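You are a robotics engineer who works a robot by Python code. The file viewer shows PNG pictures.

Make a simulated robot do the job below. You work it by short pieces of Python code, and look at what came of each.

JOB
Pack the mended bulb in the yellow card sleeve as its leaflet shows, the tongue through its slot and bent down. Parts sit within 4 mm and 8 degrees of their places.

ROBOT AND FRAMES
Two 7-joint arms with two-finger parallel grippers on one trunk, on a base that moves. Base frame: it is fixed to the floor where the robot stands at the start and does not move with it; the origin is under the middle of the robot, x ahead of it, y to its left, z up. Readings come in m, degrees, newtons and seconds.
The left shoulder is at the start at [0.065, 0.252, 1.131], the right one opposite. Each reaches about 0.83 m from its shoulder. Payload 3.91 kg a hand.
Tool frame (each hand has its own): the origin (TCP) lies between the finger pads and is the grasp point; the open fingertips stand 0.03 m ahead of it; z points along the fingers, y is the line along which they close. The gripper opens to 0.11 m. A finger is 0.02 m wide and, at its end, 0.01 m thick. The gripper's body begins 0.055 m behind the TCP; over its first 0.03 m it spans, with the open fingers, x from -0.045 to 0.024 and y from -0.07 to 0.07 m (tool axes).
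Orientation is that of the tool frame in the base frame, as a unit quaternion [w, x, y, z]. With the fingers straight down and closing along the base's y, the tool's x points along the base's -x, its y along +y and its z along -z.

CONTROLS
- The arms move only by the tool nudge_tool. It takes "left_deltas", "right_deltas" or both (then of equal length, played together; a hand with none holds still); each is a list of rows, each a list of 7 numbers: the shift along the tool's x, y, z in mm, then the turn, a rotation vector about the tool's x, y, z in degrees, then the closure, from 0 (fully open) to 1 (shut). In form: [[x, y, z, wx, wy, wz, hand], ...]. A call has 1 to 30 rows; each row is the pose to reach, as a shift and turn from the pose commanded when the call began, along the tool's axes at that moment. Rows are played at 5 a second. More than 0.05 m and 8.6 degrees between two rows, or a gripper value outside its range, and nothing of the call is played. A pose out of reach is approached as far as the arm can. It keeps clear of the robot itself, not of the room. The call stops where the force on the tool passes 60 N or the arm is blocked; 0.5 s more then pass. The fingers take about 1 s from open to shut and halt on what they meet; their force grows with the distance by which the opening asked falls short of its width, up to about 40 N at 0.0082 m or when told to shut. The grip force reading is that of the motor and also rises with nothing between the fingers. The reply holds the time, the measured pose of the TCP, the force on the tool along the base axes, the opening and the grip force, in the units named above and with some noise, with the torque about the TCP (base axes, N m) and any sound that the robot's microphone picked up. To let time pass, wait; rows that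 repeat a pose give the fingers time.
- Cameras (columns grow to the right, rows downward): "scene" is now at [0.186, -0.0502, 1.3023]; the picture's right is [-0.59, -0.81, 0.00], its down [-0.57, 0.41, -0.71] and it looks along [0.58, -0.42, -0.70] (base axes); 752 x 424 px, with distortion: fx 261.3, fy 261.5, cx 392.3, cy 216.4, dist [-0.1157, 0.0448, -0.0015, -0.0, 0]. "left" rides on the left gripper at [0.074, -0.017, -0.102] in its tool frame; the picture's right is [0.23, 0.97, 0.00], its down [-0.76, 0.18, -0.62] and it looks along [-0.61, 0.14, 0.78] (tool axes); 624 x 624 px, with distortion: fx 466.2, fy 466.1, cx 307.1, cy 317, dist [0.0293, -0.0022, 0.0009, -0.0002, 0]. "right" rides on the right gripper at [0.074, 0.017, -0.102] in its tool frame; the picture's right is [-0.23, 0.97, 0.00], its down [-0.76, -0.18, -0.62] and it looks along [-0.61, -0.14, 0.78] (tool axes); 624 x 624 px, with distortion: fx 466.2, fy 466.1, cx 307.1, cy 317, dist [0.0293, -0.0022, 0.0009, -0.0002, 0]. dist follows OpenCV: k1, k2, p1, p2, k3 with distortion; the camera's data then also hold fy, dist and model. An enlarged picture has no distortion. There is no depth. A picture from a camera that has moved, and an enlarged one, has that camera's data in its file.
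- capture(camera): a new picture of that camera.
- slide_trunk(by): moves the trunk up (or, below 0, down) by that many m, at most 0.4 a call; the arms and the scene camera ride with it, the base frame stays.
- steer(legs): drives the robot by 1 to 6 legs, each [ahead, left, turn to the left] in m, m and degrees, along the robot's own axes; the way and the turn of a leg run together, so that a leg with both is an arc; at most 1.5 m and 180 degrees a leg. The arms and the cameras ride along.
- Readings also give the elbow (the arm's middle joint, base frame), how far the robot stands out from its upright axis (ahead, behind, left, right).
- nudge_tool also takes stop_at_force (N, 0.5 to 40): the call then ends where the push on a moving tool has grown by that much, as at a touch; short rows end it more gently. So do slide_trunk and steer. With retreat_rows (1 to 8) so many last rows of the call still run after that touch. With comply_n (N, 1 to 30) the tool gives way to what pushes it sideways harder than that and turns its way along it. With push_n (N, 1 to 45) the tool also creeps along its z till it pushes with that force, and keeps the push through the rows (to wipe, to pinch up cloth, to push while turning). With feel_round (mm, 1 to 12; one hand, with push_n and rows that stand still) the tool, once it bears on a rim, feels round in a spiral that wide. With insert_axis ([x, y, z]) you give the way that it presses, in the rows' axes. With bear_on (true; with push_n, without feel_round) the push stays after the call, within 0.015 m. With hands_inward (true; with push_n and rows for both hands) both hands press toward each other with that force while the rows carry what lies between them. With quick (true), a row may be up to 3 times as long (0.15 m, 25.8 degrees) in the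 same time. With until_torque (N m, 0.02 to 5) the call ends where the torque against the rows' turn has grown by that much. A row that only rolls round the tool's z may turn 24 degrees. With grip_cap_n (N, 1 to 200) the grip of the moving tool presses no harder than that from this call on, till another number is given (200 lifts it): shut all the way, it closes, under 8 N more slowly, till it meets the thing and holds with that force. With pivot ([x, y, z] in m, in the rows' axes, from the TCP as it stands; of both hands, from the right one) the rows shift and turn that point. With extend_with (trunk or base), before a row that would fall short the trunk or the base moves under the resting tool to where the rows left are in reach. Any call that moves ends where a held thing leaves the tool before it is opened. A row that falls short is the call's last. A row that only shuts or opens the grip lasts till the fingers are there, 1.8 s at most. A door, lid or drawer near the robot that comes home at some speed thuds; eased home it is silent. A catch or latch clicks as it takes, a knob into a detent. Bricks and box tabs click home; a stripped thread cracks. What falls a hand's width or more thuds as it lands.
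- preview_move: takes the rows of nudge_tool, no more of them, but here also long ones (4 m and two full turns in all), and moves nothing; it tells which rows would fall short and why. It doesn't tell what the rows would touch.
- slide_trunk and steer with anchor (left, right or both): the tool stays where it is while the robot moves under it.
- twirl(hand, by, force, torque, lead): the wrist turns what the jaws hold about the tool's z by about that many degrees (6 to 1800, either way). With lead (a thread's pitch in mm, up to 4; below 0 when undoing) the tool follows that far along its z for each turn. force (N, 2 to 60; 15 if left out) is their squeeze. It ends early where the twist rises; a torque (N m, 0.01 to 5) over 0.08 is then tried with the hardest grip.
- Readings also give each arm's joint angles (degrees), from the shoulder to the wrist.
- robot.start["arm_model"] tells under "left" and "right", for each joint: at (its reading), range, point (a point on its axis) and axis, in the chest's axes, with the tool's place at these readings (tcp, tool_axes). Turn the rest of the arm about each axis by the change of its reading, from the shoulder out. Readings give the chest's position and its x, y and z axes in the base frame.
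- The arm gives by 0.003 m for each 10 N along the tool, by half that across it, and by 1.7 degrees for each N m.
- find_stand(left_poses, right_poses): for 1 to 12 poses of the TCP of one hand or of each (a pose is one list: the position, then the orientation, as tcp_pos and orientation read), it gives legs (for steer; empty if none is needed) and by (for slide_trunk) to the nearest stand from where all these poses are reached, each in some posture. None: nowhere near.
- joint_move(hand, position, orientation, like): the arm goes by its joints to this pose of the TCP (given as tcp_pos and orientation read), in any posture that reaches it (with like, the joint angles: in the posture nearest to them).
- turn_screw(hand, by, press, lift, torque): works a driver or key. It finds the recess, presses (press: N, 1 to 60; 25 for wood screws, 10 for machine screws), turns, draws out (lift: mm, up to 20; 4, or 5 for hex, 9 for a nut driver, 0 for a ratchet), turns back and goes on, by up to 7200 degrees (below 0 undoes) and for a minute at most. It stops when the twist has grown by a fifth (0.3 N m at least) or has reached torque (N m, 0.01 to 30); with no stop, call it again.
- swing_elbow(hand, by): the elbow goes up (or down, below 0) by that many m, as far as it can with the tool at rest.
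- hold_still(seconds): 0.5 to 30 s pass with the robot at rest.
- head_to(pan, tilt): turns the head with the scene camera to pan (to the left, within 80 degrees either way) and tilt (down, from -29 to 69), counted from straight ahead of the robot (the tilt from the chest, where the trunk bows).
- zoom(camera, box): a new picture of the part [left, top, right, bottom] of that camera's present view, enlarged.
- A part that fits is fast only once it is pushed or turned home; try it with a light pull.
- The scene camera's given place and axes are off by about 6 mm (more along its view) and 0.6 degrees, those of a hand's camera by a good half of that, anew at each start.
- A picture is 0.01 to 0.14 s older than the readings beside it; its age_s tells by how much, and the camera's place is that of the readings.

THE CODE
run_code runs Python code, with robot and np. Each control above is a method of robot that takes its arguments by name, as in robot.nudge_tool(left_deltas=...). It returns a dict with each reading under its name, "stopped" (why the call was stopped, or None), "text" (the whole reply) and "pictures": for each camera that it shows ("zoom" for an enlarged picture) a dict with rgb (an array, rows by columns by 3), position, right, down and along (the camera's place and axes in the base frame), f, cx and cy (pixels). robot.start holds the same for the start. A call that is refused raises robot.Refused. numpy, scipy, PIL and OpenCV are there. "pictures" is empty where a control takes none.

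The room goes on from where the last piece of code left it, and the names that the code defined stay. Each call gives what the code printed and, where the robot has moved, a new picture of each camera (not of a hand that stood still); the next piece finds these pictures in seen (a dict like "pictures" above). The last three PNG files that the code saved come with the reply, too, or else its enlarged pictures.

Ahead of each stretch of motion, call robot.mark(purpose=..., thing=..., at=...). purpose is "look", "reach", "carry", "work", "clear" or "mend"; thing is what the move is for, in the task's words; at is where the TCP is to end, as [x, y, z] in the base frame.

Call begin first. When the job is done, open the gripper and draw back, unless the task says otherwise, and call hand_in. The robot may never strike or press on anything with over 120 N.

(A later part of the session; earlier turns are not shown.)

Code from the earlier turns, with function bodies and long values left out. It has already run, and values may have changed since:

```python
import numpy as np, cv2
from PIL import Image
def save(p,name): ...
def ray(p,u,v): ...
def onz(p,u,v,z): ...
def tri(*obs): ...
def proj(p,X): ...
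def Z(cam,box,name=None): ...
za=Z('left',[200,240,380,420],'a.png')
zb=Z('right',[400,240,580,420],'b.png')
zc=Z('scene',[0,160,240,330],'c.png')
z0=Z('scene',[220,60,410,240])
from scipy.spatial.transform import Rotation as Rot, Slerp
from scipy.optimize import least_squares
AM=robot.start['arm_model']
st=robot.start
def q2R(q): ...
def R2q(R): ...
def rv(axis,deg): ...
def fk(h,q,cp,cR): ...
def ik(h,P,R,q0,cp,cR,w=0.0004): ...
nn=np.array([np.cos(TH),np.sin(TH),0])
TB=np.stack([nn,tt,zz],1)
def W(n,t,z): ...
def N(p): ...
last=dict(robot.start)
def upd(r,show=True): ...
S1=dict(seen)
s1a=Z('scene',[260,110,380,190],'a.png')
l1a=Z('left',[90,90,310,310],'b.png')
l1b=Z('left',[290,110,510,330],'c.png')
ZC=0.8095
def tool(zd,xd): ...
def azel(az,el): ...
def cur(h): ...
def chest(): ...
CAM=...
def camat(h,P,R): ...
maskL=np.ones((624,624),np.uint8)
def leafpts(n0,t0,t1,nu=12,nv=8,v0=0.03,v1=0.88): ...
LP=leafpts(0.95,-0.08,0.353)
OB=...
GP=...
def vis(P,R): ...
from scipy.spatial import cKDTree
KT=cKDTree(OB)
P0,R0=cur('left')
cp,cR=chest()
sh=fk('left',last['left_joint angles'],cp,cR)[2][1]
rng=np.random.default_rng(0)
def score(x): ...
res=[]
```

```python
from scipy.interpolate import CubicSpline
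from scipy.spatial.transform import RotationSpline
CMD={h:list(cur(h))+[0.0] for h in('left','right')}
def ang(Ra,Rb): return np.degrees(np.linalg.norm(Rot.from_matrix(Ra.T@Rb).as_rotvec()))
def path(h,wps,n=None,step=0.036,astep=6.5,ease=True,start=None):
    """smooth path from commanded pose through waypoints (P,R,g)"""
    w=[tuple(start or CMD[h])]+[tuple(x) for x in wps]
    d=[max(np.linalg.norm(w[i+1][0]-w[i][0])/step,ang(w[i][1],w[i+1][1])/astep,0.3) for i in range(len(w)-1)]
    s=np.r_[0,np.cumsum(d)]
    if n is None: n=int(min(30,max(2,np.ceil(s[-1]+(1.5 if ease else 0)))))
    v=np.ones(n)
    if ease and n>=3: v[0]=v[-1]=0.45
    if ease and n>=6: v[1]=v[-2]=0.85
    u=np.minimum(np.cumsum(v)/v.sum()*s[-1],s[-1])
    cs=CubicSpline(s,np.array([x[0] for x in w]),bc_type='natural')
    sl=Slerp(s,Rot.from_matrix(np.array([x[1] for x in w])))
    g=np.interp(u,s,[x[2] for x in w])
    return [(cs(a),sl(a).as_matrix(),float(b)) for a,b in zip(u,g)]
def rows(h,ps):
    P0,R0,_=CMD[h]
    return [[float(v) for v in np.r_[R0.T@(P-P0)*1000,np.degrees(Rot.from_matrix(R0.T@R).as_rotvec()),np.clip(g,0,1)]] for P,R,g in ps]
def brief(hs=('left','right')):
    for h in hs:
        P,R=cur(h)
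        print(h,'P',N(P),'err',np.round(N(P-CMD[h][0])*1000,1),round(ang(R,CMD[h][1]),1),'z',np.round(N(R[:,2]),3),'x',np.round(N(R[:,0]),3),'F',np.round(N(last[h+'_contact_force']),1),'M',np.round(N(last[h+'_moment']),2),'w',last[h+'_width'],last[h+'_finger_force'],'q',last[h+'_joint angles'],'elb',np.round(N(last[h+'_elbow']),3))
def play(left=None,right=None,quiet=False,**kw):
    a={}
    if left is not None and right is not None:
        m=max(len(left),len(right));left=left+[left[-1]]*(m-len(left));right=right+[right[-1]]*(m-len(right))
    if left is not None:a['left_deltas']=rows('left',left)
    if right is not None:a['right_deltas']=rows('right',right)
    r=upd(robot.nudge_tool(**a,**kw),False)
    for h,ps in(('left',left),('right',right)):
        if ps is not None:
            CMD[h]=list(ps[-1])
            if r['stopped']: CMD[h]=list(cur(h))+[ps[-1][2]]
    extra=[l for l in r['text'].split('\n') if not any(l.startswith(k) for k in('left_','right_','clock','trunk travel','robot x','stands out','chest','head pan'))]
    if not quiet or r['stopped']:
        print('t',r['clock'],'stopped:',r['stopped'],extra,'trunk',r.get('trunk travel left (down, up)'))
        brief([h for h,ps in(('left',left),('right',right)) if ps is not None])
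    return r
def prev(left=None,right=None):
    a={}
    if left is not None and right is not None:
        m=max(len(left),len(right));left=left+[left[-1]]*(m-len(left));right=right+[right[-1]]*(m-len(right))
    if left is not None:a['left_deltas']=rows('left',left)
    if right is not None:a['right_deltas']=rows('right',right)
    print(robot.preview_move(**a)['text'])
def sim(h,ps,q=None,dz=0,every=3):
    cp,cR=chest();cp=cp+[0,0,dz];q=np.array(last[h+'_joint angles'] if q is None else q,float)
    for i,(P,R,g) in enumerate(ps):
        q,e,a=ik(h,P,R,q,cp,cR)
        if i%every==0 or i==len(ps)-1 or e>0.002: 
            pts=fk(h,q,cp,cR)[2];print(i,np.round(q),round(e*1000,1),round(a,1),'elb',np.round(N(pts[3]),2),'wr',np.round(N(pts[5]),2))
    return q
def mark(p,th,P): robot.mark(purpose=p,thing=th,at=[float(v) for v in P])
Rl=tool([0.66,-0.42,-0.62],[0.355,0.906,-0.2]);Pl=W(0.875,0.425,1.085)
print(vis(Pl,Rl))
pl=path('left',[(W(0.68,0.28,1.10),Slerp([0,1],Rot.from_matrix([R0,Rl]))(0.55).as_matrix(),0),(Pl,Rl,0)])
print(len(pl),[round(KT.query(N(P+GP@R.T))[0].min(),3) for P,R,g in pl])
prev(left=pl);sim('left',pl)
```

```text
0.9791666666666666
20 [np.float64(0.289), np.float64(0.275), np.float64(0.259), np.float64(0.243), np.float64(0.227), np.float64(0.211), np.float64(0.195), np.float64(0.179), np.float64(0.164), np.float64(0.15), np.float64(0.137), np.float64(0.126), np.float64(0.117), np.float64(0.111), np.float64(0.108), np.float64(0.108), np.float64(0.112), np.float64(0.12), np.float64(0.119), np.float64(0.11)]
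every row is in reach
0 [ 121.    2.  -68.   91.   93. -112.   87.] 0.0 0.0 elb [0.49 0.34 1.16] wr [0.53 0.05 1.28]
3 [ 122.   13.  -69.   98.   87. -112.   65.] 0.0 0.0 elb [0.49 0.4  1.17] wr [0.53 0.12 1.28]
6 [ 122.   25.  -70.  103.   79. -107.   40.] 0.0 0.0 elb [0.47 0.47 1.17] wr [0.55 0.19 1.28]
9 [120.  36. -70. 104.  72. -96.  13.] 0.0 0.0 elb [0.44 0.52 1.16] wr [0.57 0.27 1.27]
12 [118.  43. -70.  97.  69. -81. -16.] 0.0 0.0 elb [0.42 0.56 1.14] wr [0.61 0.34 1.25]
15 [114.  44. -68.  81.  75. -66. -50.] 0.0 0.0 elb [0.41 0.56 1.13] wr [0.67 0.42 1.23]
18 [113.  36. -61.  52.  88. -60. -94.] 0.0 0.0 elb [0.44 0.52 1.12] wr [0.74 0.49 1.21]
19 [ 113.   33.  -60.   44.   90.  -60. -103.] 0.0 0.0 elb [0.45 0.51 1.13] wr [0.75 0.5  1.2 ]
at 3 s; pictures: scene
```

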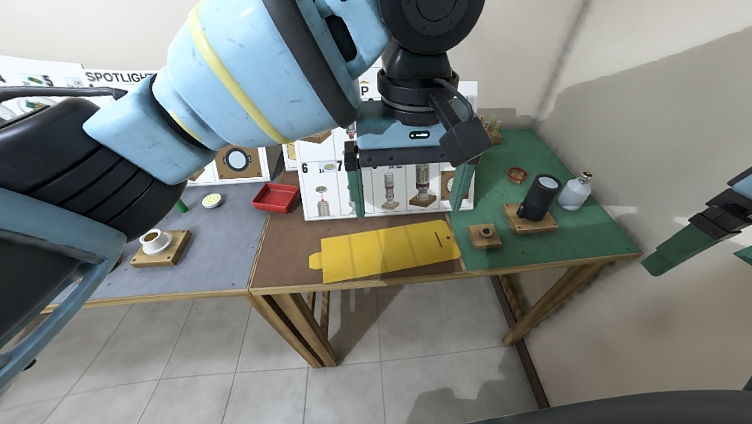

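```python
print(N(onz(zc,10,345,.81)),N(onz(zc,180,300,.81)),N(onz(zc,255,188,.81)),N(onz(zc,170,195,.81)))
_=Z('scene',[0,40,200,160],'a.png');_=Z('scene',[0,180,240,380],'b.png')
```

```text
[0.6568 0.7278 0.81  ] [0.6679 0.6125 0.81  ] [0.809 0.615 0.81 ] [0.8232 0.6968 0.81  ]
at 3 s; pictures: a.png, b.png
```

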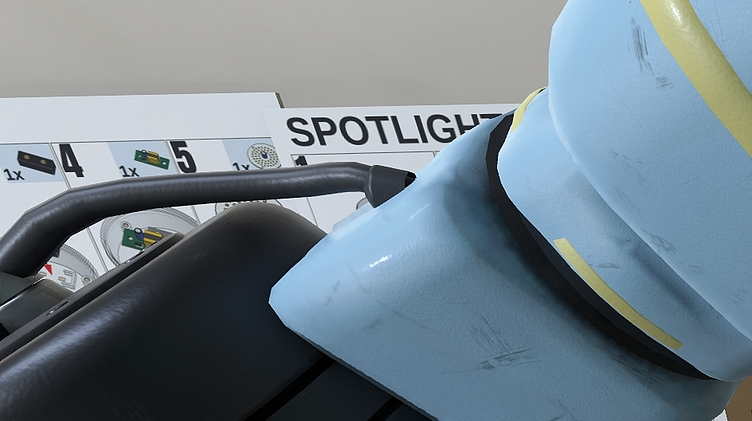

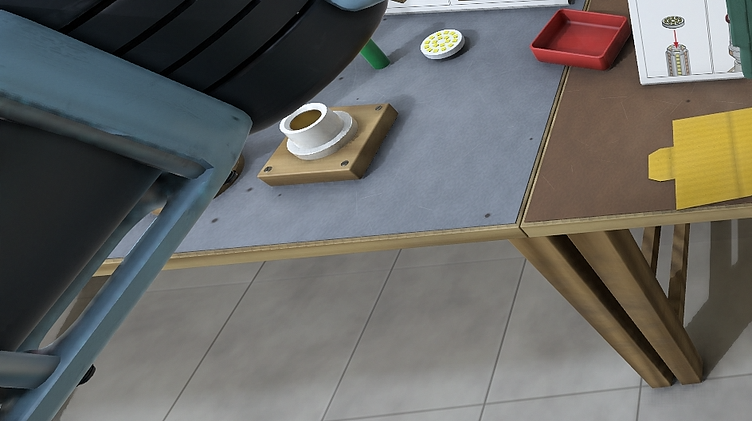

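```python
mark('look','leaflet of the yellow card sleeve',Pl)
play(left=pl)
```

```text
t 7.6 stopped: None ["left joints allow a turn about the tool's z of: [60.0, -280.0]"] trunk [-0.394, 0.12]
left P [0.8756 0.4247 1.0864] err [ 0.6 -0.3  1.4] 0.1 z [ 0.661 -0.422 -0.621] x [ 0.374  0.902 -0.215] F [-0.4  0.3  0.1] M [ 0.02 -0.02  0.01] w 0.1096 0.0 q [116.6, 33.2, -67.9, 42.4, 97.5, -57.9, -104.5] elb [0.45  0.512 1.138]
at 8 s; pictures: scene, left
```

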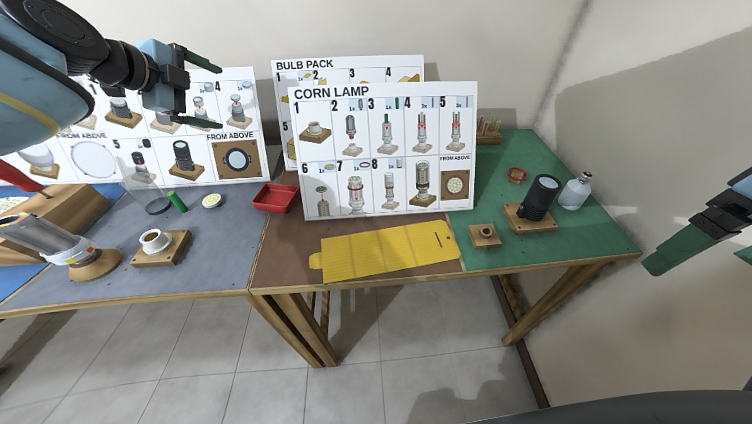

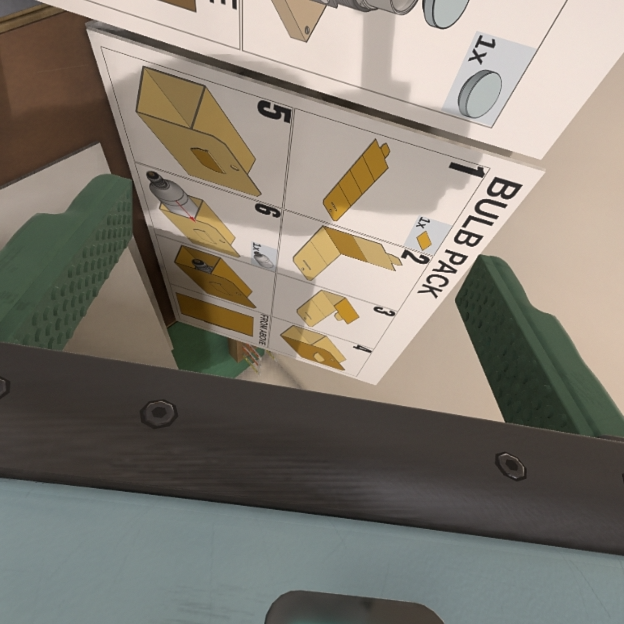

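```python
S2=dict(seen);pL=S2['left']
def norm(p,u,v):
    o,r=ray(p,u,v);return np.array([r@p['right'],r@p['down']])/(r@p['along'])
src=np.array([norm(pL,*uv) for uv in[(546,169),(377,385),(175,318),(86,27)]],np.float32)
LW,LH=2400,1700
H=cv2.getPerspectiveTransform(src,np.array([[0,0],[LW,0],[LW,LH],[0,LH]],np.float32))
out=np.zeros((LH,LW,3),np.uint8)
for u in range(80,550,95):
    for v in range(20,390,95):
        p=Z('left',[u,v,u+104,v+104])
        K=np.array([[p['f'],0,p['cx']],[0,p['f'],p['cy']],[0,0,1]])
        M=H@np.linalg.inv(K)
        w=cv2.warpPerspective(np.asarray(p['rgb']),M,(LW,LH),flags=cv2.INTER_CUBIC)
        mk=np.zeros((624,624),np.uint8);mk[4:-4,4:-4]=1
        m=cv2.warpPerspective(mk,M,(LW,LH),flags=cv2.INTER_NEAREST)
        out[m>0]=w[m>0]
Image.fromarray(out).resize((1500,1062)).save('leaf.png')
Image.fromarray(out[200:950]).resize((1920,600)).save('leaf1.png')
Image.fromarray(out[920:1670]).resize((1920,600)).save('leaf2.png')
```

```text
at 8 s; pictures: leaf.png, leaf1.png, leaf2.png
```

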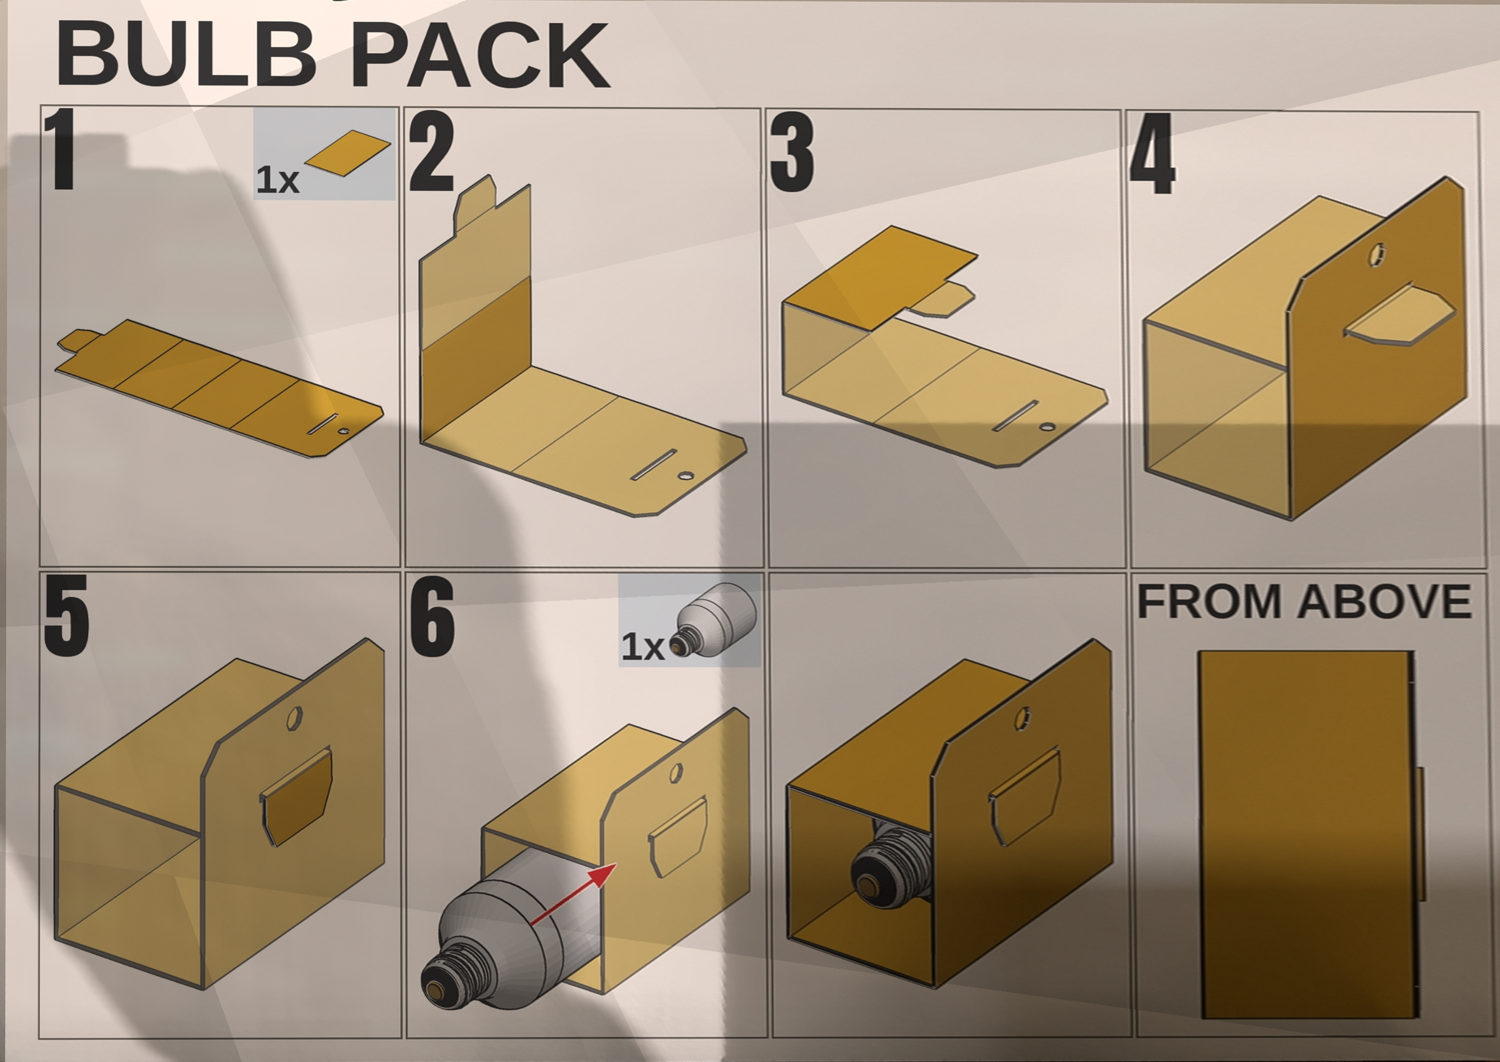

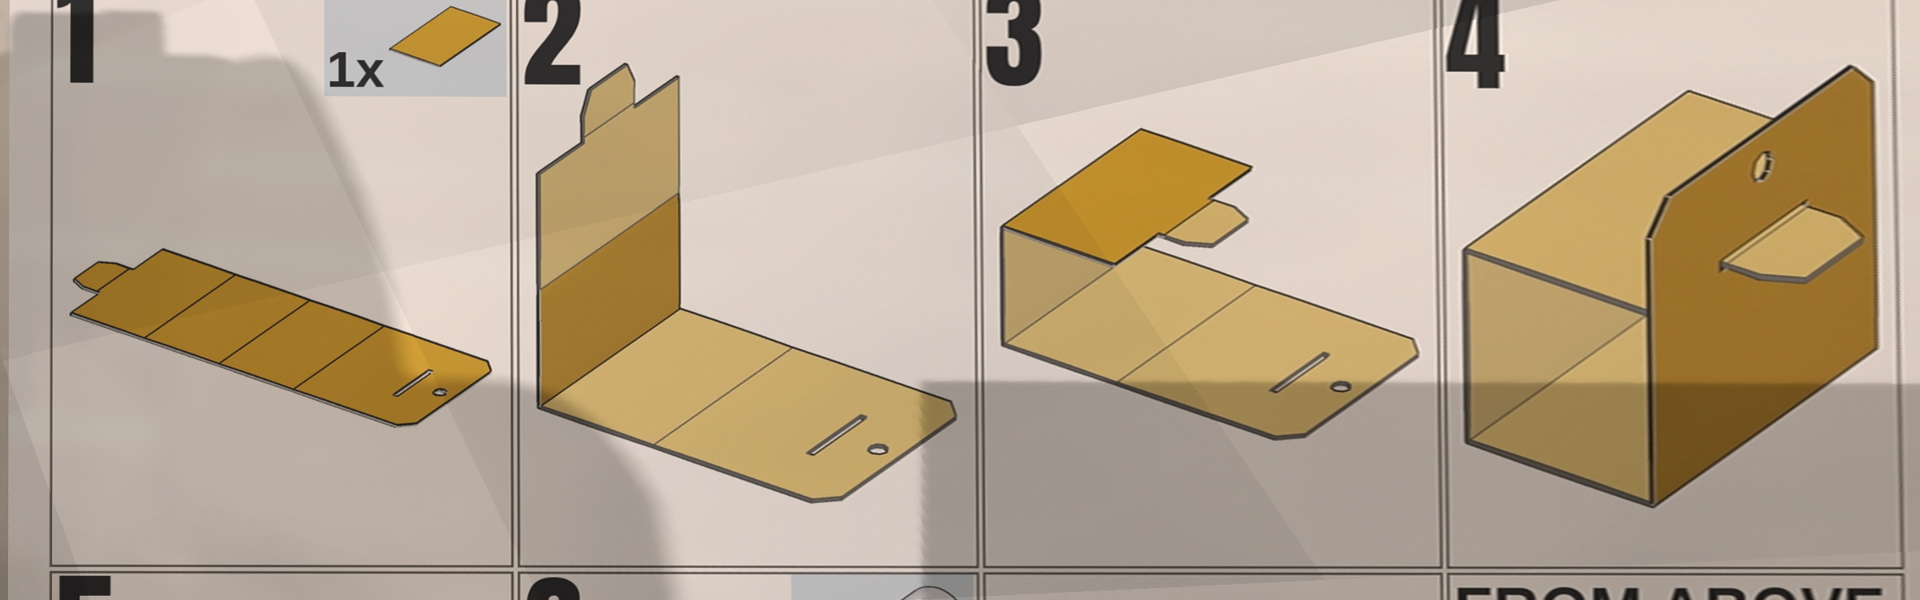

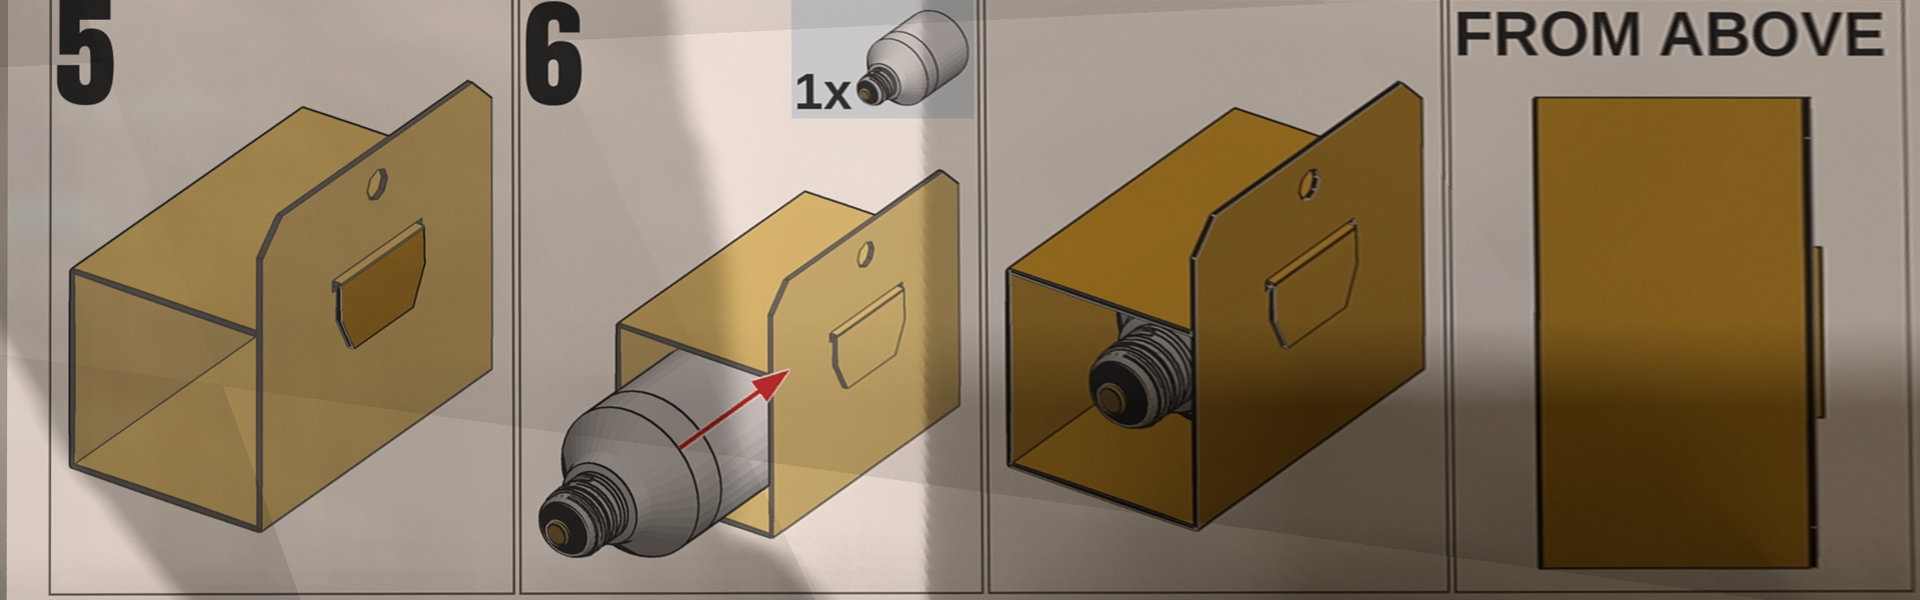

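```python
BOX={'finger':None}
def boxes(h,w):
    s=-1 if h=='left' else 1
    B=[]
    for sg in(1,-1):
        B.append((np.array([0,sg*(w/2+0.006),0.015]),np.array([0.01,0.006,0.015])))
        B.append((np.array([0,sg*(w/2+0.008),-0.0275]),np.array([0.011,0.008,0.0275])))
    B.append((np.array([-0.0105,0,-0.07]),np.array([0.0345,0.07,0.015])))
    B.append((np.array([-0.0105,0,-0.1]),np.array([0.0345,0.06,0.015])))
    B.append((np.array([0,0,-0.17]),np.array([0.042,0.042,0.055])))
    B.append((np.array([0.082,s*0.019,-0.113]),np.array([0.022,0.022,0.022])))
    return B
SG=np.array([[a,b,c] for a in(-1,1) for b in(-1,1) for c in(-1,1)])
ED=[(i,j) for i in range(8) for j in range(i) if np.abs(SG[i]-SG[j]).sum()==2]
def line(im,p,A,B,col):
    X=np.linspace(A,B,8)
    if ((X-p['position'])@p['along']).min()<0.01: return
    uv=proj(p,X)
    if np.abs(uv).max()<20000: cv2.polylines(im,[np.round(uv*16).astype(np.int32)],False,col,1,cv2.LINE_AA,4)
def drawbox(p,P,R,B,im=None):
    im=np.ascontiguousarray(p['rgb']).copy() if im is None else im
    for c,hs in B:
        V=P+(c+SG*hs)@R.T
        for i,j in ED: line(im,p,V[i],V[j],(255,0,0))
    return im
p=Z('scene',[60,20,240,140]);Image.fromarray(drawbox(p,*cur('left'),boxes('left',.11))).save('a.png')
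Image.fromarray(drawbox(z0,np.array(st['left_tcp_pos']),q2R(st['left_orientation']),boxes('left',.11))).save('b.png')
p=Z('scene',[620,170,752,290]);Image.fromarray(drawbox(p,*cur('right'),boxes('right',.11))).save('c.png')
```

```text
at 8 s; pictures: a.png, b.png, c.png
```

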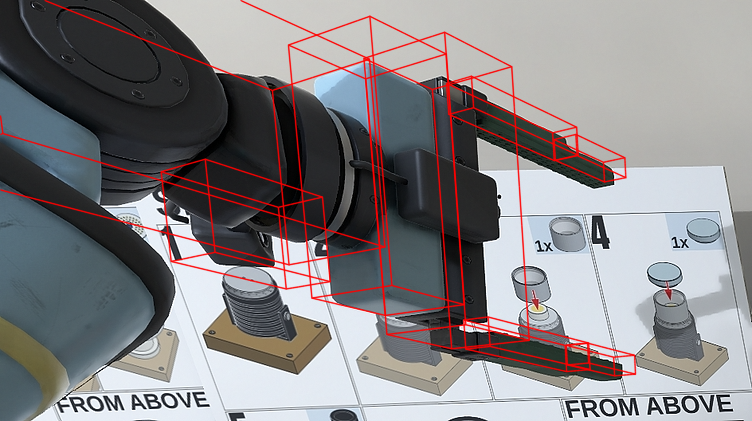

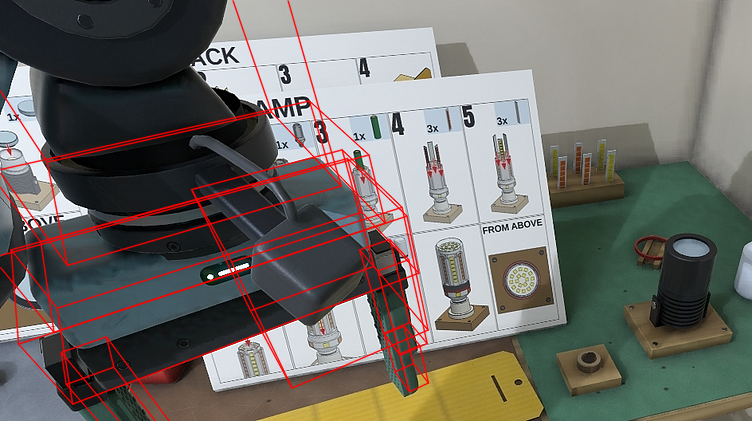

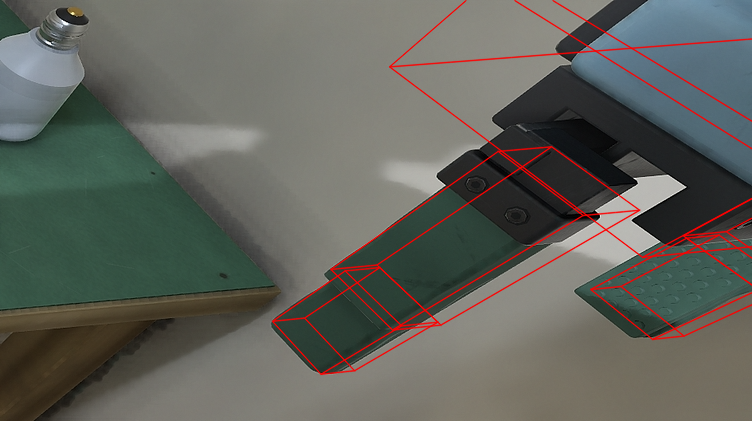

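```python
def boxes(h,w):
    s=-1 if h=='left' else 1
    B=[]
    for sg in(1,-1):
        B.append((np.array([0,sg*(w/2+0.005),0.015]),np.array([0.01,0.005,0.015])))
        B.append((np.array([0,sg*(w/2+0.0075),-0.02]),np.array([0.011,0.0075,0.022])))
        B.append((np.array([0,sg*(w/2+0.008),-0.052]),np.array([0.013,0.009,0.012])))
    B.append((np.array([0,0,-0.089]),np.array([0.025,0.063,0.03])))
    B.append((np.array([-0.034,0,-0.078]),np.array([0.011,0.02,0.023])))
    B.append((np.array([0,0,-0.17]),np.array([0.04,0.04,0.055])))
    B.append((np.array([0.082,s*0.019,-0.113]),np.array([0.02,0.018,0.02])))
    return B
def G(w): return 1-w/0.11
RLp=tool([1,0,0],[0,1,0])
PLpre=W(0.47,0.107,0.812)
pl=path('left',[(W(0.62,0.32,1.03),Slerp([0,1],Rot.from_matrix([Rl,RLp]))(0.4).as_matrix(),G(0.075)),(W(0.485,0.18,0.89),Slerp([0,1],Rot.from_matrix([Rl,RLp]))(0.8).as_matrix(),G(0.04)),(PLpre,RLp,G(0.03))])
print(len(pl));q=sim('left',pl);prev(left=pl)
Pp=W(0.53,0.107,0.809);hin=W(0.53,0.072,0.809)
arc=[(hin+rv(nn,a)@(Pp-hin),rv(nn,a)@RLp,1) for a in range(0,121,15)]
sim('left',arc,q,every=2)
prev(left=pl[1::2]+arc)
RRv=tool([0,0,-1],[-1,-0.118,0])
pr=path('right',[(W(0.657,0.046,0.91),RRv,G(0.03))])
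q=sim('right',pr);prev(right=pr)
RD=tool([1,1,0],[-1,1,0]);tip=W(0.558,-0.083,0.809);PD=tip-0.03*RD[:,2];h3=W(0.558,0.004,0.809)
p2=path('right',[(W(0.56,0.03,0.91),RRv,G(.03)),(PD-0.06*RD[:,2]+[0,0,0.03],RD,G(.03)),(PD,RD,G(.03))],start=pr[-1],n=12)
arcD=[(h3+rv(nn,-a)@(PD-h3),rv(nn,-a)@RD,1) for a in range(0,106,15)]
q=sim('right',p2,q);sim('right',arcD,q,every=2)
prev(right=pr[1::2]+p2+arcD)
```

```text
19
0 [115.  39. -69.  55.  95. -55. -97.] 0.0 0.0 elb [0.43 0.54 1.13] wr [0.73 0.5  1.2 ]
3 [109.  57. -72.  96.  73. -46. -63.] 0.0 0.0 elb [0.36 0.61 1.11] wr [0.62 0.45 1.17]
6 [100.  65. -69. 124.  43. -50. -32.] 0.0 0.0 elb [0.31 0.64 1.09] wr [0.51 0.4  1.14]
9 [ 87.  62. -71. 143.  11. -67. -12.] 3.6 0.3 elb [0.32 0.63 1.05] wr [0.41 0.34 1.07]
10 [ 78.  56. -70. 143.  -1. -72. -12.] 21.4 0.5 elb [0.32 0.61 1.01] wr [0.4  0.31 1.04]
11 [ 67.  48. -70. 143. -17. -78. -14.] 25.8 2.0 elb [0.32 0.58 0.95] wr [0.37 0.28 1.  ]
12 [ 59.  42. -72. 143. -31. -82. -16.] 17.0 2.4 elb [0.3  0.55 0.91] wr [0.34 0.25 0.97]
15 [ 49.  29. -84. 131. -57. -87. -13.] 0.0 0.0 elb [0.28 0.48 0.85] wr [0.29 0.18 0.89]
18 [ 46.  17. -89. 110. -70. -89.  -3.] 0.0 0.0 elb [0.27 0.42 0.82] wr [0.28 0.11 0.81]
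left hand would fall short: row 11, 12, 13, 14, 15, 16, 17 (row 11: joint 4 at its end (1 is at the shoulder); short by 0.034 m and 3.0 degrees; another posture of the arm reaches the last pose; with extend_with the robot looks for a place from which the rows are in reach)
0 [ 51.  16. -84. 104. -65. -84.  -1.] 0.0 0.0 elb [0.29 0.41 0.83] wr [0.34 0.11 0.81]
2 [ 56.  16. -88. 107. -61. -88. -32.] 0.0 0.0 elb [0.32 0.41 0.84] wr [0.34 0.1  0.83]
4 [ 61.  14. -92. 107. -57. -93. -62.] 0.0 0.0 elb [0.34 0.4  0.85] wr [0.34 0.09 0.84]
6 [ 66.  10. -97. 105. -53. -98. -90.] 0.0 0.0 elb [0.36 0.38 0.87] wr [0.34 0.07 0.84]
8 [  71.    6. -102.  102.  -48. -102. -116.] 0.0 0.0 elb [0.38 0.36 0.88] wr [0.34 0.05 0.84]
left hand would fall short: row 6, 7, 8, 9 (row 6: joint 4 at its end (1 is at the shoulder); short by 0.069 m and 6.0 degrees; another posture of the arm reaches the last pose; with extend_with the robot looks for a place from which the rows are in reach)
0 [ 37. 138.  -8. 133. 131. -64.  25.] 0.0 0.0 elb [ 0.16 -0.38  1.38] wr [ 0.42 -0.28  1.26]
3 [ 14. 146.  10. 130. 133. -52.  34.] 0.0 0.0 elb [ 0.26 -0.34  1.4 ] wr [ 0.48 -0.2   1.22]
6 [-11. 146.  34. 120. 121. -56.  52.] 0.0 0.0 elb [ 0.36 -0.33  1.34] wr [ 0.53 -0.12  1.18]
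9 [-51. 146.  77. 104.  98. -82.  64.] 0.1 0.0 elb [ 0.45 -0.32  1.18] wr [ 0.59 -0.04  1.14]
10 [-63. 146.  90. 102.  90. -86.  63.] 14.3 3.9 elb [ 0.46 -0.31  1.13] wr [ 0.6  -0.04  1.13]
11 [-65. 146.  90. 101.  87. -81.  62.] 31.8 8.5 elb [ 0.46 -0.31  1.12] wr [ 0.6  -0.04  1.12]
12 [-65. 146.  88. 100.  86. -75.  61.] 47.4 12.4 elb [ 0.46 -0.31  1.12] wr [ 0.61 -0.04  1.1 ]
13 [-65. 146.  87. 100.  86. -72.  60.] 56.0 14.5 elb [ 0.46 -0.31  1.12] wr [ 0.61 -0.04  1.1 ]
right hand would fall short: row 11, 12, 13, 14 (row 11: joint 2 at its end (1 is at the shoulder); short by 0.025 m and 1.0 degrees; another posture of the arm reaches the last pose; with extend_with the robot looks for a place from which the rows are in reach)
0 [-65. 146.  87. 104.  86. -75.  64.] 46.1 12.1 elb [ 0.46 -0.31  1.12] wr [ 0.59 -0.04  1.1 ]
1 [-65. 146.  87. 111.  86. -79.  71.] 29.7 7.9 elb [ 0.46 -0.31  1.12] wr [ 0.55 -0.02  1.1 ]
3 [-65. 130.  83. 137.  74. -66.  93.] 0.0 0.0 elb [ 0.4  -0.39  1.12] wr [ 0.44 -0.09  1.09]
4 [-65. 114.  77. 143.  71. -51.  88.] 11.9 3.0 elb [ 0.33 -0.45  1.12] wr [ 0.42 -0.16  1.07]
5 [-65.  97.  68. 143.  77. -32.  70.] 20.2 5.2 elb [ 0.24 -0.48  1.12] wr [ 0.39 -0.23  1.03]
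6 [-65.  84.  59. 143.  87. -16.  51.] 10.6 2.8 elb [ 0.16 -0.49  1.12] wr [ 0.35 -0.28  1.  ]
9 [ -5.  39.   5. 123. 123. -29.  -1.] 0.0 0.0 elb [ 0.05 -0.37  0.9 ] wr [ 0.35 -0.29  0.86]
11 [ 10.  30.  -8. 112. 118. -27.  -4.] 0.0 0.0 elb [ 0.11 -0.32  0.84] wr [ 0.4  -0.24  0.81]
0 [ 10.  30.  -8. 112. 118. -27.  -4.] 0.0 0.0 elb [ 0.11 -0.32  0.84] wr [ 0.4  -0.24  0.81]
2 [ 14.  25.  -2. 132.  51. -49.  43.] 0.0 0.0 elb [ 0.13 -0.3   0.83] wr [ 0.4  -0.21  0.93]
4 [ 32.  20. -19. 142.  18. -84.  50.] 0.0 0.0 elb [ 0.22 -0.26  0.82] wr [ 0.4  -0.12  1.02]
6 [  51.   12.  -45.  136.   -8. -113.   44.] 0.0 0.0 elb [ 0.32 -0.2   0.84] wr [0.4  0.   1.05]
7 [  45.   -3.  -46.  127.  -33. -114.   21.] 0.0 0.0 elb [ 0.29 -0.12  0.82] wr [0.4  0.07 1.04]
right hand would fall short: row 6, 7, 8, 9, 10, 12, 13, 14, 15, 16, 17, 18, 19, 20, 21, 22, 26, 27 (row 6: joint 2 at its end (1 is at the shoulder); short by 0.061 m and 1.0 degrees; another posture of the arm reaches the last pose; with extend_with the robot looks for a place from which the rows are in reach)
at 8 s; pictures: scene
```

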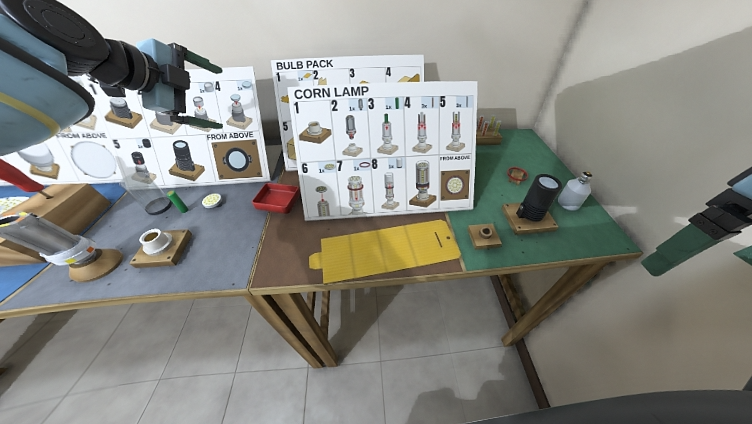

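```python
def ikm(h,P,R,q0,cp,cR):
    rg=np.array(AM[h]['range']);lo=rg[:,0]+.5;hi=rg[:,1]-.5;mid=rg.mean(1);hf=(rg[:,1]-rg[:,0])/2
    def f(q):
        p,r,_=fk(h,q,cp,cR)
        return np.r_[(p-P)*30,Rot.from_matrix(r@R.T).as_rotvec()*6,0.12*((q-mid)/hf)**4]
    s=least_squares(f,np.clip(q0,lo+1,hi-1),bounds=(lo,hi),max_nfev=50,x_scale=30)
    q=s.x;m=np.minimum(q-rg[:,0],rg[:,1]-q)
    return q,np.linalg.norm(s.fun[:3])/30,m.min(),int(m.argmin())+1
Rb=tool(azel(-25,-55),-azel(-25,0))
Ri=tool(azel(35,0),[-0.5,1,0])
keysR=dict(drag=(W(0.657,0.046,0.84),RRv),drag2=(W(0.61,0.046,0.84),RRv),A0=(W(0.555,0.095,0.985),RRv),A1=(W(0.555,0.03,0.90),RRv),Dpre=(PD-0.06*RD[:,2],RD),D45=arcD[3][:2],D90=arcD[6][:2],D105=arcD[7][:2],bulb=(W(0.72,-0.435,0.925),Rb),ins0=(W(0.465,0.03,0.842),Ri),ins1=(W(0.585,0.03,0.842),Ri))
keysL=dict(pre=(PLpre+0.02*nn,RLp),p0=arc[0][:2],p90=arc[6][:2],top=(W(0.64,0.01,0.925),RRv))
cp,cR=chest()
for dn,dt,dz in[(0,.06,0),(-.05,.06,0),(0,.06,.1),(-.05,.06,.1)]:
    print(dn,dt,dz)
    c=cp+W(dn,dt,dz)
    for h,ks,q in(('right',keysR,np.array([100,20,-60,100,60,-100,60.])*[1,1,1,1,1,1,1]),('left',keysL,np.array([46,17,-89,110,-70,-89,-3.]))):
        for k,(P,R) in ks.items():
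            q,e,m,j=ikm(h,P,R,q,c,cR);print('  ',h[0],k,np.round(q),round(e*1000),'margin',round(m),j,np.round(N(fk(h,q,c,cR)[2][3]),2))
```

```text
0 0.06 0
   r drag [110.  24. -96.  82.  85. -80.  53.] 0 margin 35 6 [ 0.48 -0.2   1.09]
   r drag2 [110.  28. -98.  95.  83. -80.  62.] 0 margin 35 6 [ 0.47 -0.22  1.09]
   r A0 [130.  24. -97. 105. 100. -85.  74.] 0 margin 30 6 [ 0.48 -0.2   1.2 ]
   r A1 [119.  35. -99. 111.  88. -82.  70.] 0 margin 33 4 [ 0.46 -0.26  1.13]
   r Dpre [ 32.  77. -60. 110.  49.  43.  90.] 0 margin 34 4 [ 0.19 -0.42  1.03]
   r D45 [ 22.  60. -17. 137.  36. -40.  76.] 0 margin 7 4 [ 0.18 -0.38  0.96]
   r D90 [ 111.   43. -103.  141.   30.  -92.  102.] 0 margin 3 4 [ 0.43 -0.3   1.1 ]
   r D105 [ 127.   24. -118.  135.   43.  -97.  111.] 0 margin 9 4 [ 0.48 -0.2   1.17]
   r bulb [ 94.  68. -65.  75.  61. -61.  36.] 0 margin 54 6 [ 0.31 -0.39  1.08]
   r ins0 [ 19.  50. -49. 130. 101.  27.  13.] 0 margin 14 4 [ 0.15 -0.34  0.9 ]
   r ins1 [ 51.  50. -66. 116. 111.  29.  22.] 0 margin 28 4 [ 0.27 -0.33  0.92]
   l pre [ 32.   3. -70.  99. -82. -71.  -9.] 0 margin 26 2 [0.19 0.4  0.8 ]
   l p0 [ 38.   3. -70.  95. -77. -71.  -7.] 0 margin 26 2 [0.23 0.4  0.8 ]
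   l p90 [  43.   -2.  -74.   95.  -73.  -76. -101.] 0 margin 21 2 [0.25 0.37 0.81]
   l top [ 117.  -22.  -94.   39.  -87.   87. -114.] 0 margin 1 2 [0.46 0.26 1.13]
-0.05 0.06 0
   r drag [109.  18. -95.  66.  86. -81.  43.] 0 margin 34 6 [ 0.44 -0.17  1.08]
   r drag2 [110.  23. -96.  81.  85. -80.  53.] 0 margin 35 6 [ 0.43 -0.2   1.09]
   r A0 [129.  21. -98.  94. 101. -86.  65.] 0 margin 29 6 [ 0.43 -0.19  1.19]
   r A1 [118.  32. -98.  99.  90. -82.  62.] 0 margin 33 6 [ 0.42 -0.24  1.13]
   r Dpre [ 46.  73. -67. 103.  47.  40.  97.] 0 margin 41 4 [ 0.17 -0.41  1.02]
   r D45 [ 38.  60. -29. 129.  40. -39.  75.] 0 margin 15 4 [ 0.18 -0.38  0.96]
   r D90 [108.  44. -97. 132.  31. -87.  94.] 0 margin 12 4 [ 0.38 -0.3   1.09]
   r D105 [ 122.   28. -112.  126.   40.  -94.   99.] 0 margin 18 4 [ 0.42 -0.22  1.15]
   r bulb [101.  58. -70.  59.  63. -59.  30.] 0 margin 56 6 [ 0.31 -0.36  1.08]
   r ins0 [  8.  26. -21. 125.  42.  -8.  63.] 0 margin 19 4 [ 0.04 -0.23  0.83]
   r ins1 [ 30.  26. -26. 108.  49.  -9.  66.] 0 margin 36 4 [ 0.16 -0.23  0.83]
   l pre [ 40.   3. -70.  95. -75. -71.  -7.] 0 margin 26 2 [0.19 0.4  0.81]
   l p0 [ 46.   2. -71.  90. -70. -70.  -4.] 0 margin 25 2 [0.23 0.39 0.82]
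   l p90 [ 51.  -2. -74.  89. -65. -75. -98.] 0 margin 21 2 [0.25 0.37 0.83]
   l top [ 116.  -22.  -90.   30.  -92.   85. -121.] 16 margin 1 2 [0.41 0.26 1.12]
0 0.06 0.1
   r drag [ 96.  20. -92.  73.  73. -76.  49.] 0 margin 39 6 [ 0.47 -0.18  1.11]
   r drag2 [ 96.  25. -94.  86.  71. -76.  58.] 0 margin 39 6 [ 0.46 -0.21  1.11]
   r A0 [ 117.   24. -100.  105.   88.  -81.   75.] 0 margin 34 6 [ 0.48 -0.2   1.23]
   r A1 [104.  34. -98. 106.  75. -79.  69.] 0 margin 36 6 [ 0.45 -0.25  1.16]
   r Dpre [ 35.  63. -67.  89.  40.  50.  95.] 0 margin 55 4 [ 0.2  -0.38  1.06]
   r D45 [ 17.  52. -23. 124.  30. -28.  67.] 0 margin 20 4 [ 0.16 -0.35  1.02]
   r D90 [ 25.  11. -28. 132. -14. -86.  29.] 0 margin 12 4 [ 0.18 -0.15  0.9 ]
   r D105 [ 26.   2. -34. 126. -33. -89.  19.] 0 margin 18 4 [ 0.18 -0.09  0.9 ]
   r bulb [ 61.  50. -18.  69.  38. -64.  23.] 0 margin 51 6 [ 0.32 -0.34  1.06]
   r ins0 [ 12.  38. -42. 110.  55.  22.  53.] 0 margin 34 4 [ 0.11 -0.29  0.96]
   r ins1 [ 31.  34. -46.  97.  56.  17.  62.] 0 margin 47 4 [ 0.21 -0.27  0.95]
   l pre [ 33.   1. -73.  78. -87. -72.  12.] 0 margin 24 2 [0.2  0.39 0.9 ]
   l p0 [ 39.   0. -74.  74. -83. -71.  14.] 0 margin 23 2 [0.24 0.38 0.91]
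   l p90 [ 42.  -3. -76.  76. -79. -74. -82.] 0 margin 20 2 [0.25 0.36 0.91]
   l top [ 104.  -22.  -90.   35. -101.   82. -116.] 3 margin 1 2 [0.45 0.26 1.16]
-0.05 0.06 0.1
   r drag [ 96.  13. -88.  55.  75. -76.  38.] 0 margin 36 2 [ 0.42 -0.14  1.11]
   r drag2 [ 96.  20. -91.  72.  73. -76.  48.] 0 margin 39 6 [ 0.42 -0.18  1.11]
   r A0 [117.  21. -99.  93.  89. -81.  66.] 0 margin 34 6 [ 0.44 -0.19  1.22]
   r A1 [104.  30. -96.  94.  77. -78.  60.] 0 margin 37 6 [ 0.41 -0.23  1.16]
   r Dpre [ 45.  59. -72.  82.  39.  49. 100.] 0 margin 62 4 [ 0.19 -0.37  1.05]
   r D45 [ 30.  51. -30. 117.  36. -28.  64.] 0 margin 27 4 [ 0.15 -0.35  1.01]
   r D90 [ 57.  36. -58. 124.   5. -86.  65.] 0 margin 20 4 [ 0.27 -0.27  0.99]
   r D105 [ 36.   6. -36. 118. -26. -91.  24.] 0 margin 24 6 [ 0.19 -0.11  0.91]
   r bulb [ 74.  42. -21.  51.  34. -61.  15.] 0 margin 49 4 [ 0.32 -0.31  1.08]
   r ins0 [  4.   7.  -8. 106. 110. -25. -19.] 0 margin 30 2 [ 0.01 -0.13  0.91]
   r ins1 [ 25.   7. -10.  89. 108. -25. -12.] 0 margin 30 2 [ 0.13 -0.13  0.9 ]
   l pre [ 41.   0. -74.  73. -81. -71.  14.] 0 margin 23 2 [0.19 0.38 0.91]
   l p0 [ 47.  -1. -76.  67. -76. -70.  17.] 0 margin 22 2 [0.23 0.37 0.92]
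   l p90 [ 50.  -5. -78.  69. -72. -73. -79.] 0 margin 18 2 [0.24 0.35 0.93]
   l top [ 105.  -22.  -90.   29. -100.   76. -122.] 21 margin 1 2 [0.4  0.26 1.17]
at 8 s; pictures: none, as the robot has not moved
```

```python
s2b=Z('scene',[295,200,475,300]);s2c=Z('scene',[540,160,620,216],'a.png')
c=cp+W(-.03,.06,.09)
Ph=W(0.625,0.035,0.97)
q1,e,m,j=ikm('right',Ph,RRv,np.array([100,25,-94,90,75,-78,58.]),c,cR);print(q1,e,m)
q0=np.array(last['right_joint angles'])
for s in np.linspace(0,1,11):
    P,R,pts=fk('right',q0+(q1-q0)*s,c,cR);print(np.round(N(P),3),np.round(N(R[:,2]),2),'elb',np.round(N(pts[3]),3),'wr',np.round(N(pts[5]),2))
```

```text
[115.2497  26.2042 -97.4301  85.44    88.7921 -81.5372  53.4428] 4.307880805340473e-06 33.46280806223392
[ 0.382 -0.232  1.164] [-0. -0. -1.] elb [ 0.109 -0.328  1.462] wr [ 0.38 -0.23  1.35]
[ 0.399 -0.261  1.15 ] [ 0.07  0.14 -0.99] elb [ 0.096 -0.372  1.407] wr [ 0.38 -0.29  1.34]
[ 0.418 -0.277  1.122] [ 0.12  0.26 -0.96] elb [ 0.101 -0.405  1.346] wr [ 0.4  -0.33  1.3 ]
[ 0.442 -0.276  1.086] [ 0.12  0.36 -0.92] elb [ 0.121 -0.425  1.286] wr [ 0.42 -0.34  1.26]
[ 0.471 -0.256  1.048] [ 0.1   0.44 -0.89] elb [ 0.158 -0.43   1.232] wr [ 0.45 -0.34  1.22]
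[ 0.503 -0.219  1.014] [ 0.05  0.49 -0.87] elb [ 0.206 -0.422  1.189] wr [ 0.49 -0.31  1.18]
[ 0.534 -0.169  0.988] [-0.02  0.49 -0.87] elb [ 0.261 -0.401  1.161] wr [ 0.54 -0.26  1.15]
[ 0.561 -0.113  0.97 ] [-0.08  0.44 -0.89] elb [ 0.318 -0.367  1.15 ] wr [ 0.58 -0.2   1.14]
[ 0.584 -0.058  0.961] [-0.11  0.34 -0.94] elb [ 0.372 -0.324  1.155] wr [ 0.6  -0.12  1.14]
[ 0.604 -0.007  0.961] [-0.09  0.18 -0.98] elb [ 0.416 -0.272  1.175] wr [ 0.62 -0.04  1.15]
[0.625 0.035 0.97 ] [ 0.  0. -1.] elb [ 0.448 -0.214  1.206] wr [0.63 0.04 1.16]
at 8 s; pictures: a.png
```

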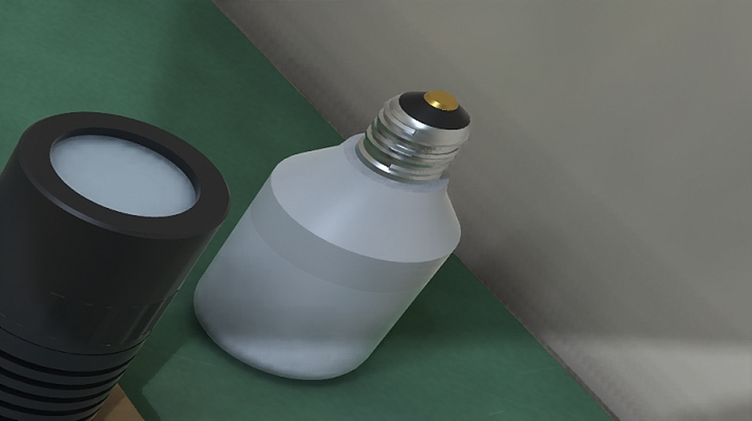

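```python
mark('reach','yellow card sleeve',Ph)
r=upd(robot.steer(legs=[[-0.03,0.06,0]]),False);print(r['stopped'],r['robot x, y, heading'],N(r['chest position']))
r=upd(robot.slide_trunk(by=0.09),False);print(r['stopped'],N(r['chest position']),r['chest axes'])
if N(r['chest position'])[1]>0.14:
    r=upd(robot.joint_move(hand='right',position=[float(v) for v in Ph],orientation=R2q(RRv),like=[float(v) for v in q1]))
    CMD['right']=[Ph,RRv,0.0]
CMD['left']=list(cur('left'))+[0.0]
brief()
```

```text
None [0.1135, 0.1225, -18.6] [0.1134 0.1555 1.1396]
None [0.0763 0.1556 1.235 ] [[0.918, -0.3081, -0.2498], [0.3182, 0.948, -0.0002], [0.2368, -0.0793, 0.9683]]
clock: 15.3
left_tcp_pos: [0.9503, 0.1819, 1.2256]
left_orientation: [0.447, 0.794, 0.399, 0.102]
left_contact_force: [0.0, -0.4, -0.2]
left_moment: [-0.01, 0.01, -0.01]
left_width: 0.1096
left_finger_force: 0.1
left_joint angles: [107.1, 18.3, -35.5, 16.5, 72.2, -64.2, -120.0]
left_elbow: [0.5508, 0.3398, 1.2724]
right_tcp_pos: [0.6, -0.1734, 0.97]
right_orientation: [0.0, 0.111, 0.994, 0.0]
right_contact_force: [0.1, -0.2, 0.0]
right_moment: [-0.01, -0.03, 0.01]
right_width: 0.11
right_finger_force: 0.0
right_joint angles: [101.0, 21.8, -97.5, 73.7, 89.5, -80.7, 46.3]
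right_elbow: [0.3297, -0.3169, 1.2083]
trunk travel left (down, up): [-0.484, 0.03]
robot x, y, heading: [0.1134, 0.1227, -18.6]
stands out: [0.838, 0.28, 0.467, 0.421]
chest position: [0.1211, 0.1229, 1.2364]
chest axes: [[0.9189, -0.3084, -0.246], [0.3182, 0.948, 0.0001], [0.2332, -0.0784, 0.9693]]
head pan, tilt: [-6.1, 48.0]
left P [0.8368 0.4858 1.2256] err [0. 0. 0.] 0.0 z [ 0.697 -0.422 -0.58 ] x [ 0.384  0.903 -0.195] F [ 0.1 -0.4 -0.2] M [-0.01  0.01 -0.01] w 0.1096 0.1 q [107.1, 18.3, -35.5, 16.5, 72.2, -64.2, -120.0] elb [0.408 0.503 1.272]
right P [0.6236 0.0347 0.97  ] err [-1.4 -0.3  0. ] 0.2 z [ 0.  0. -1.] x [-0.993 -0.114  0.   ] F [ 0.2 -0.2  0. ] M [ 0.   -0.03  0.01] w 0.11 0.0 q [101.0, 21.8, -97.5, 73.7, 89.5, -80.7, 46.3] elb [ 0.416 -0.19   1.208]
at 15 s; pictures: scene, right, left
```

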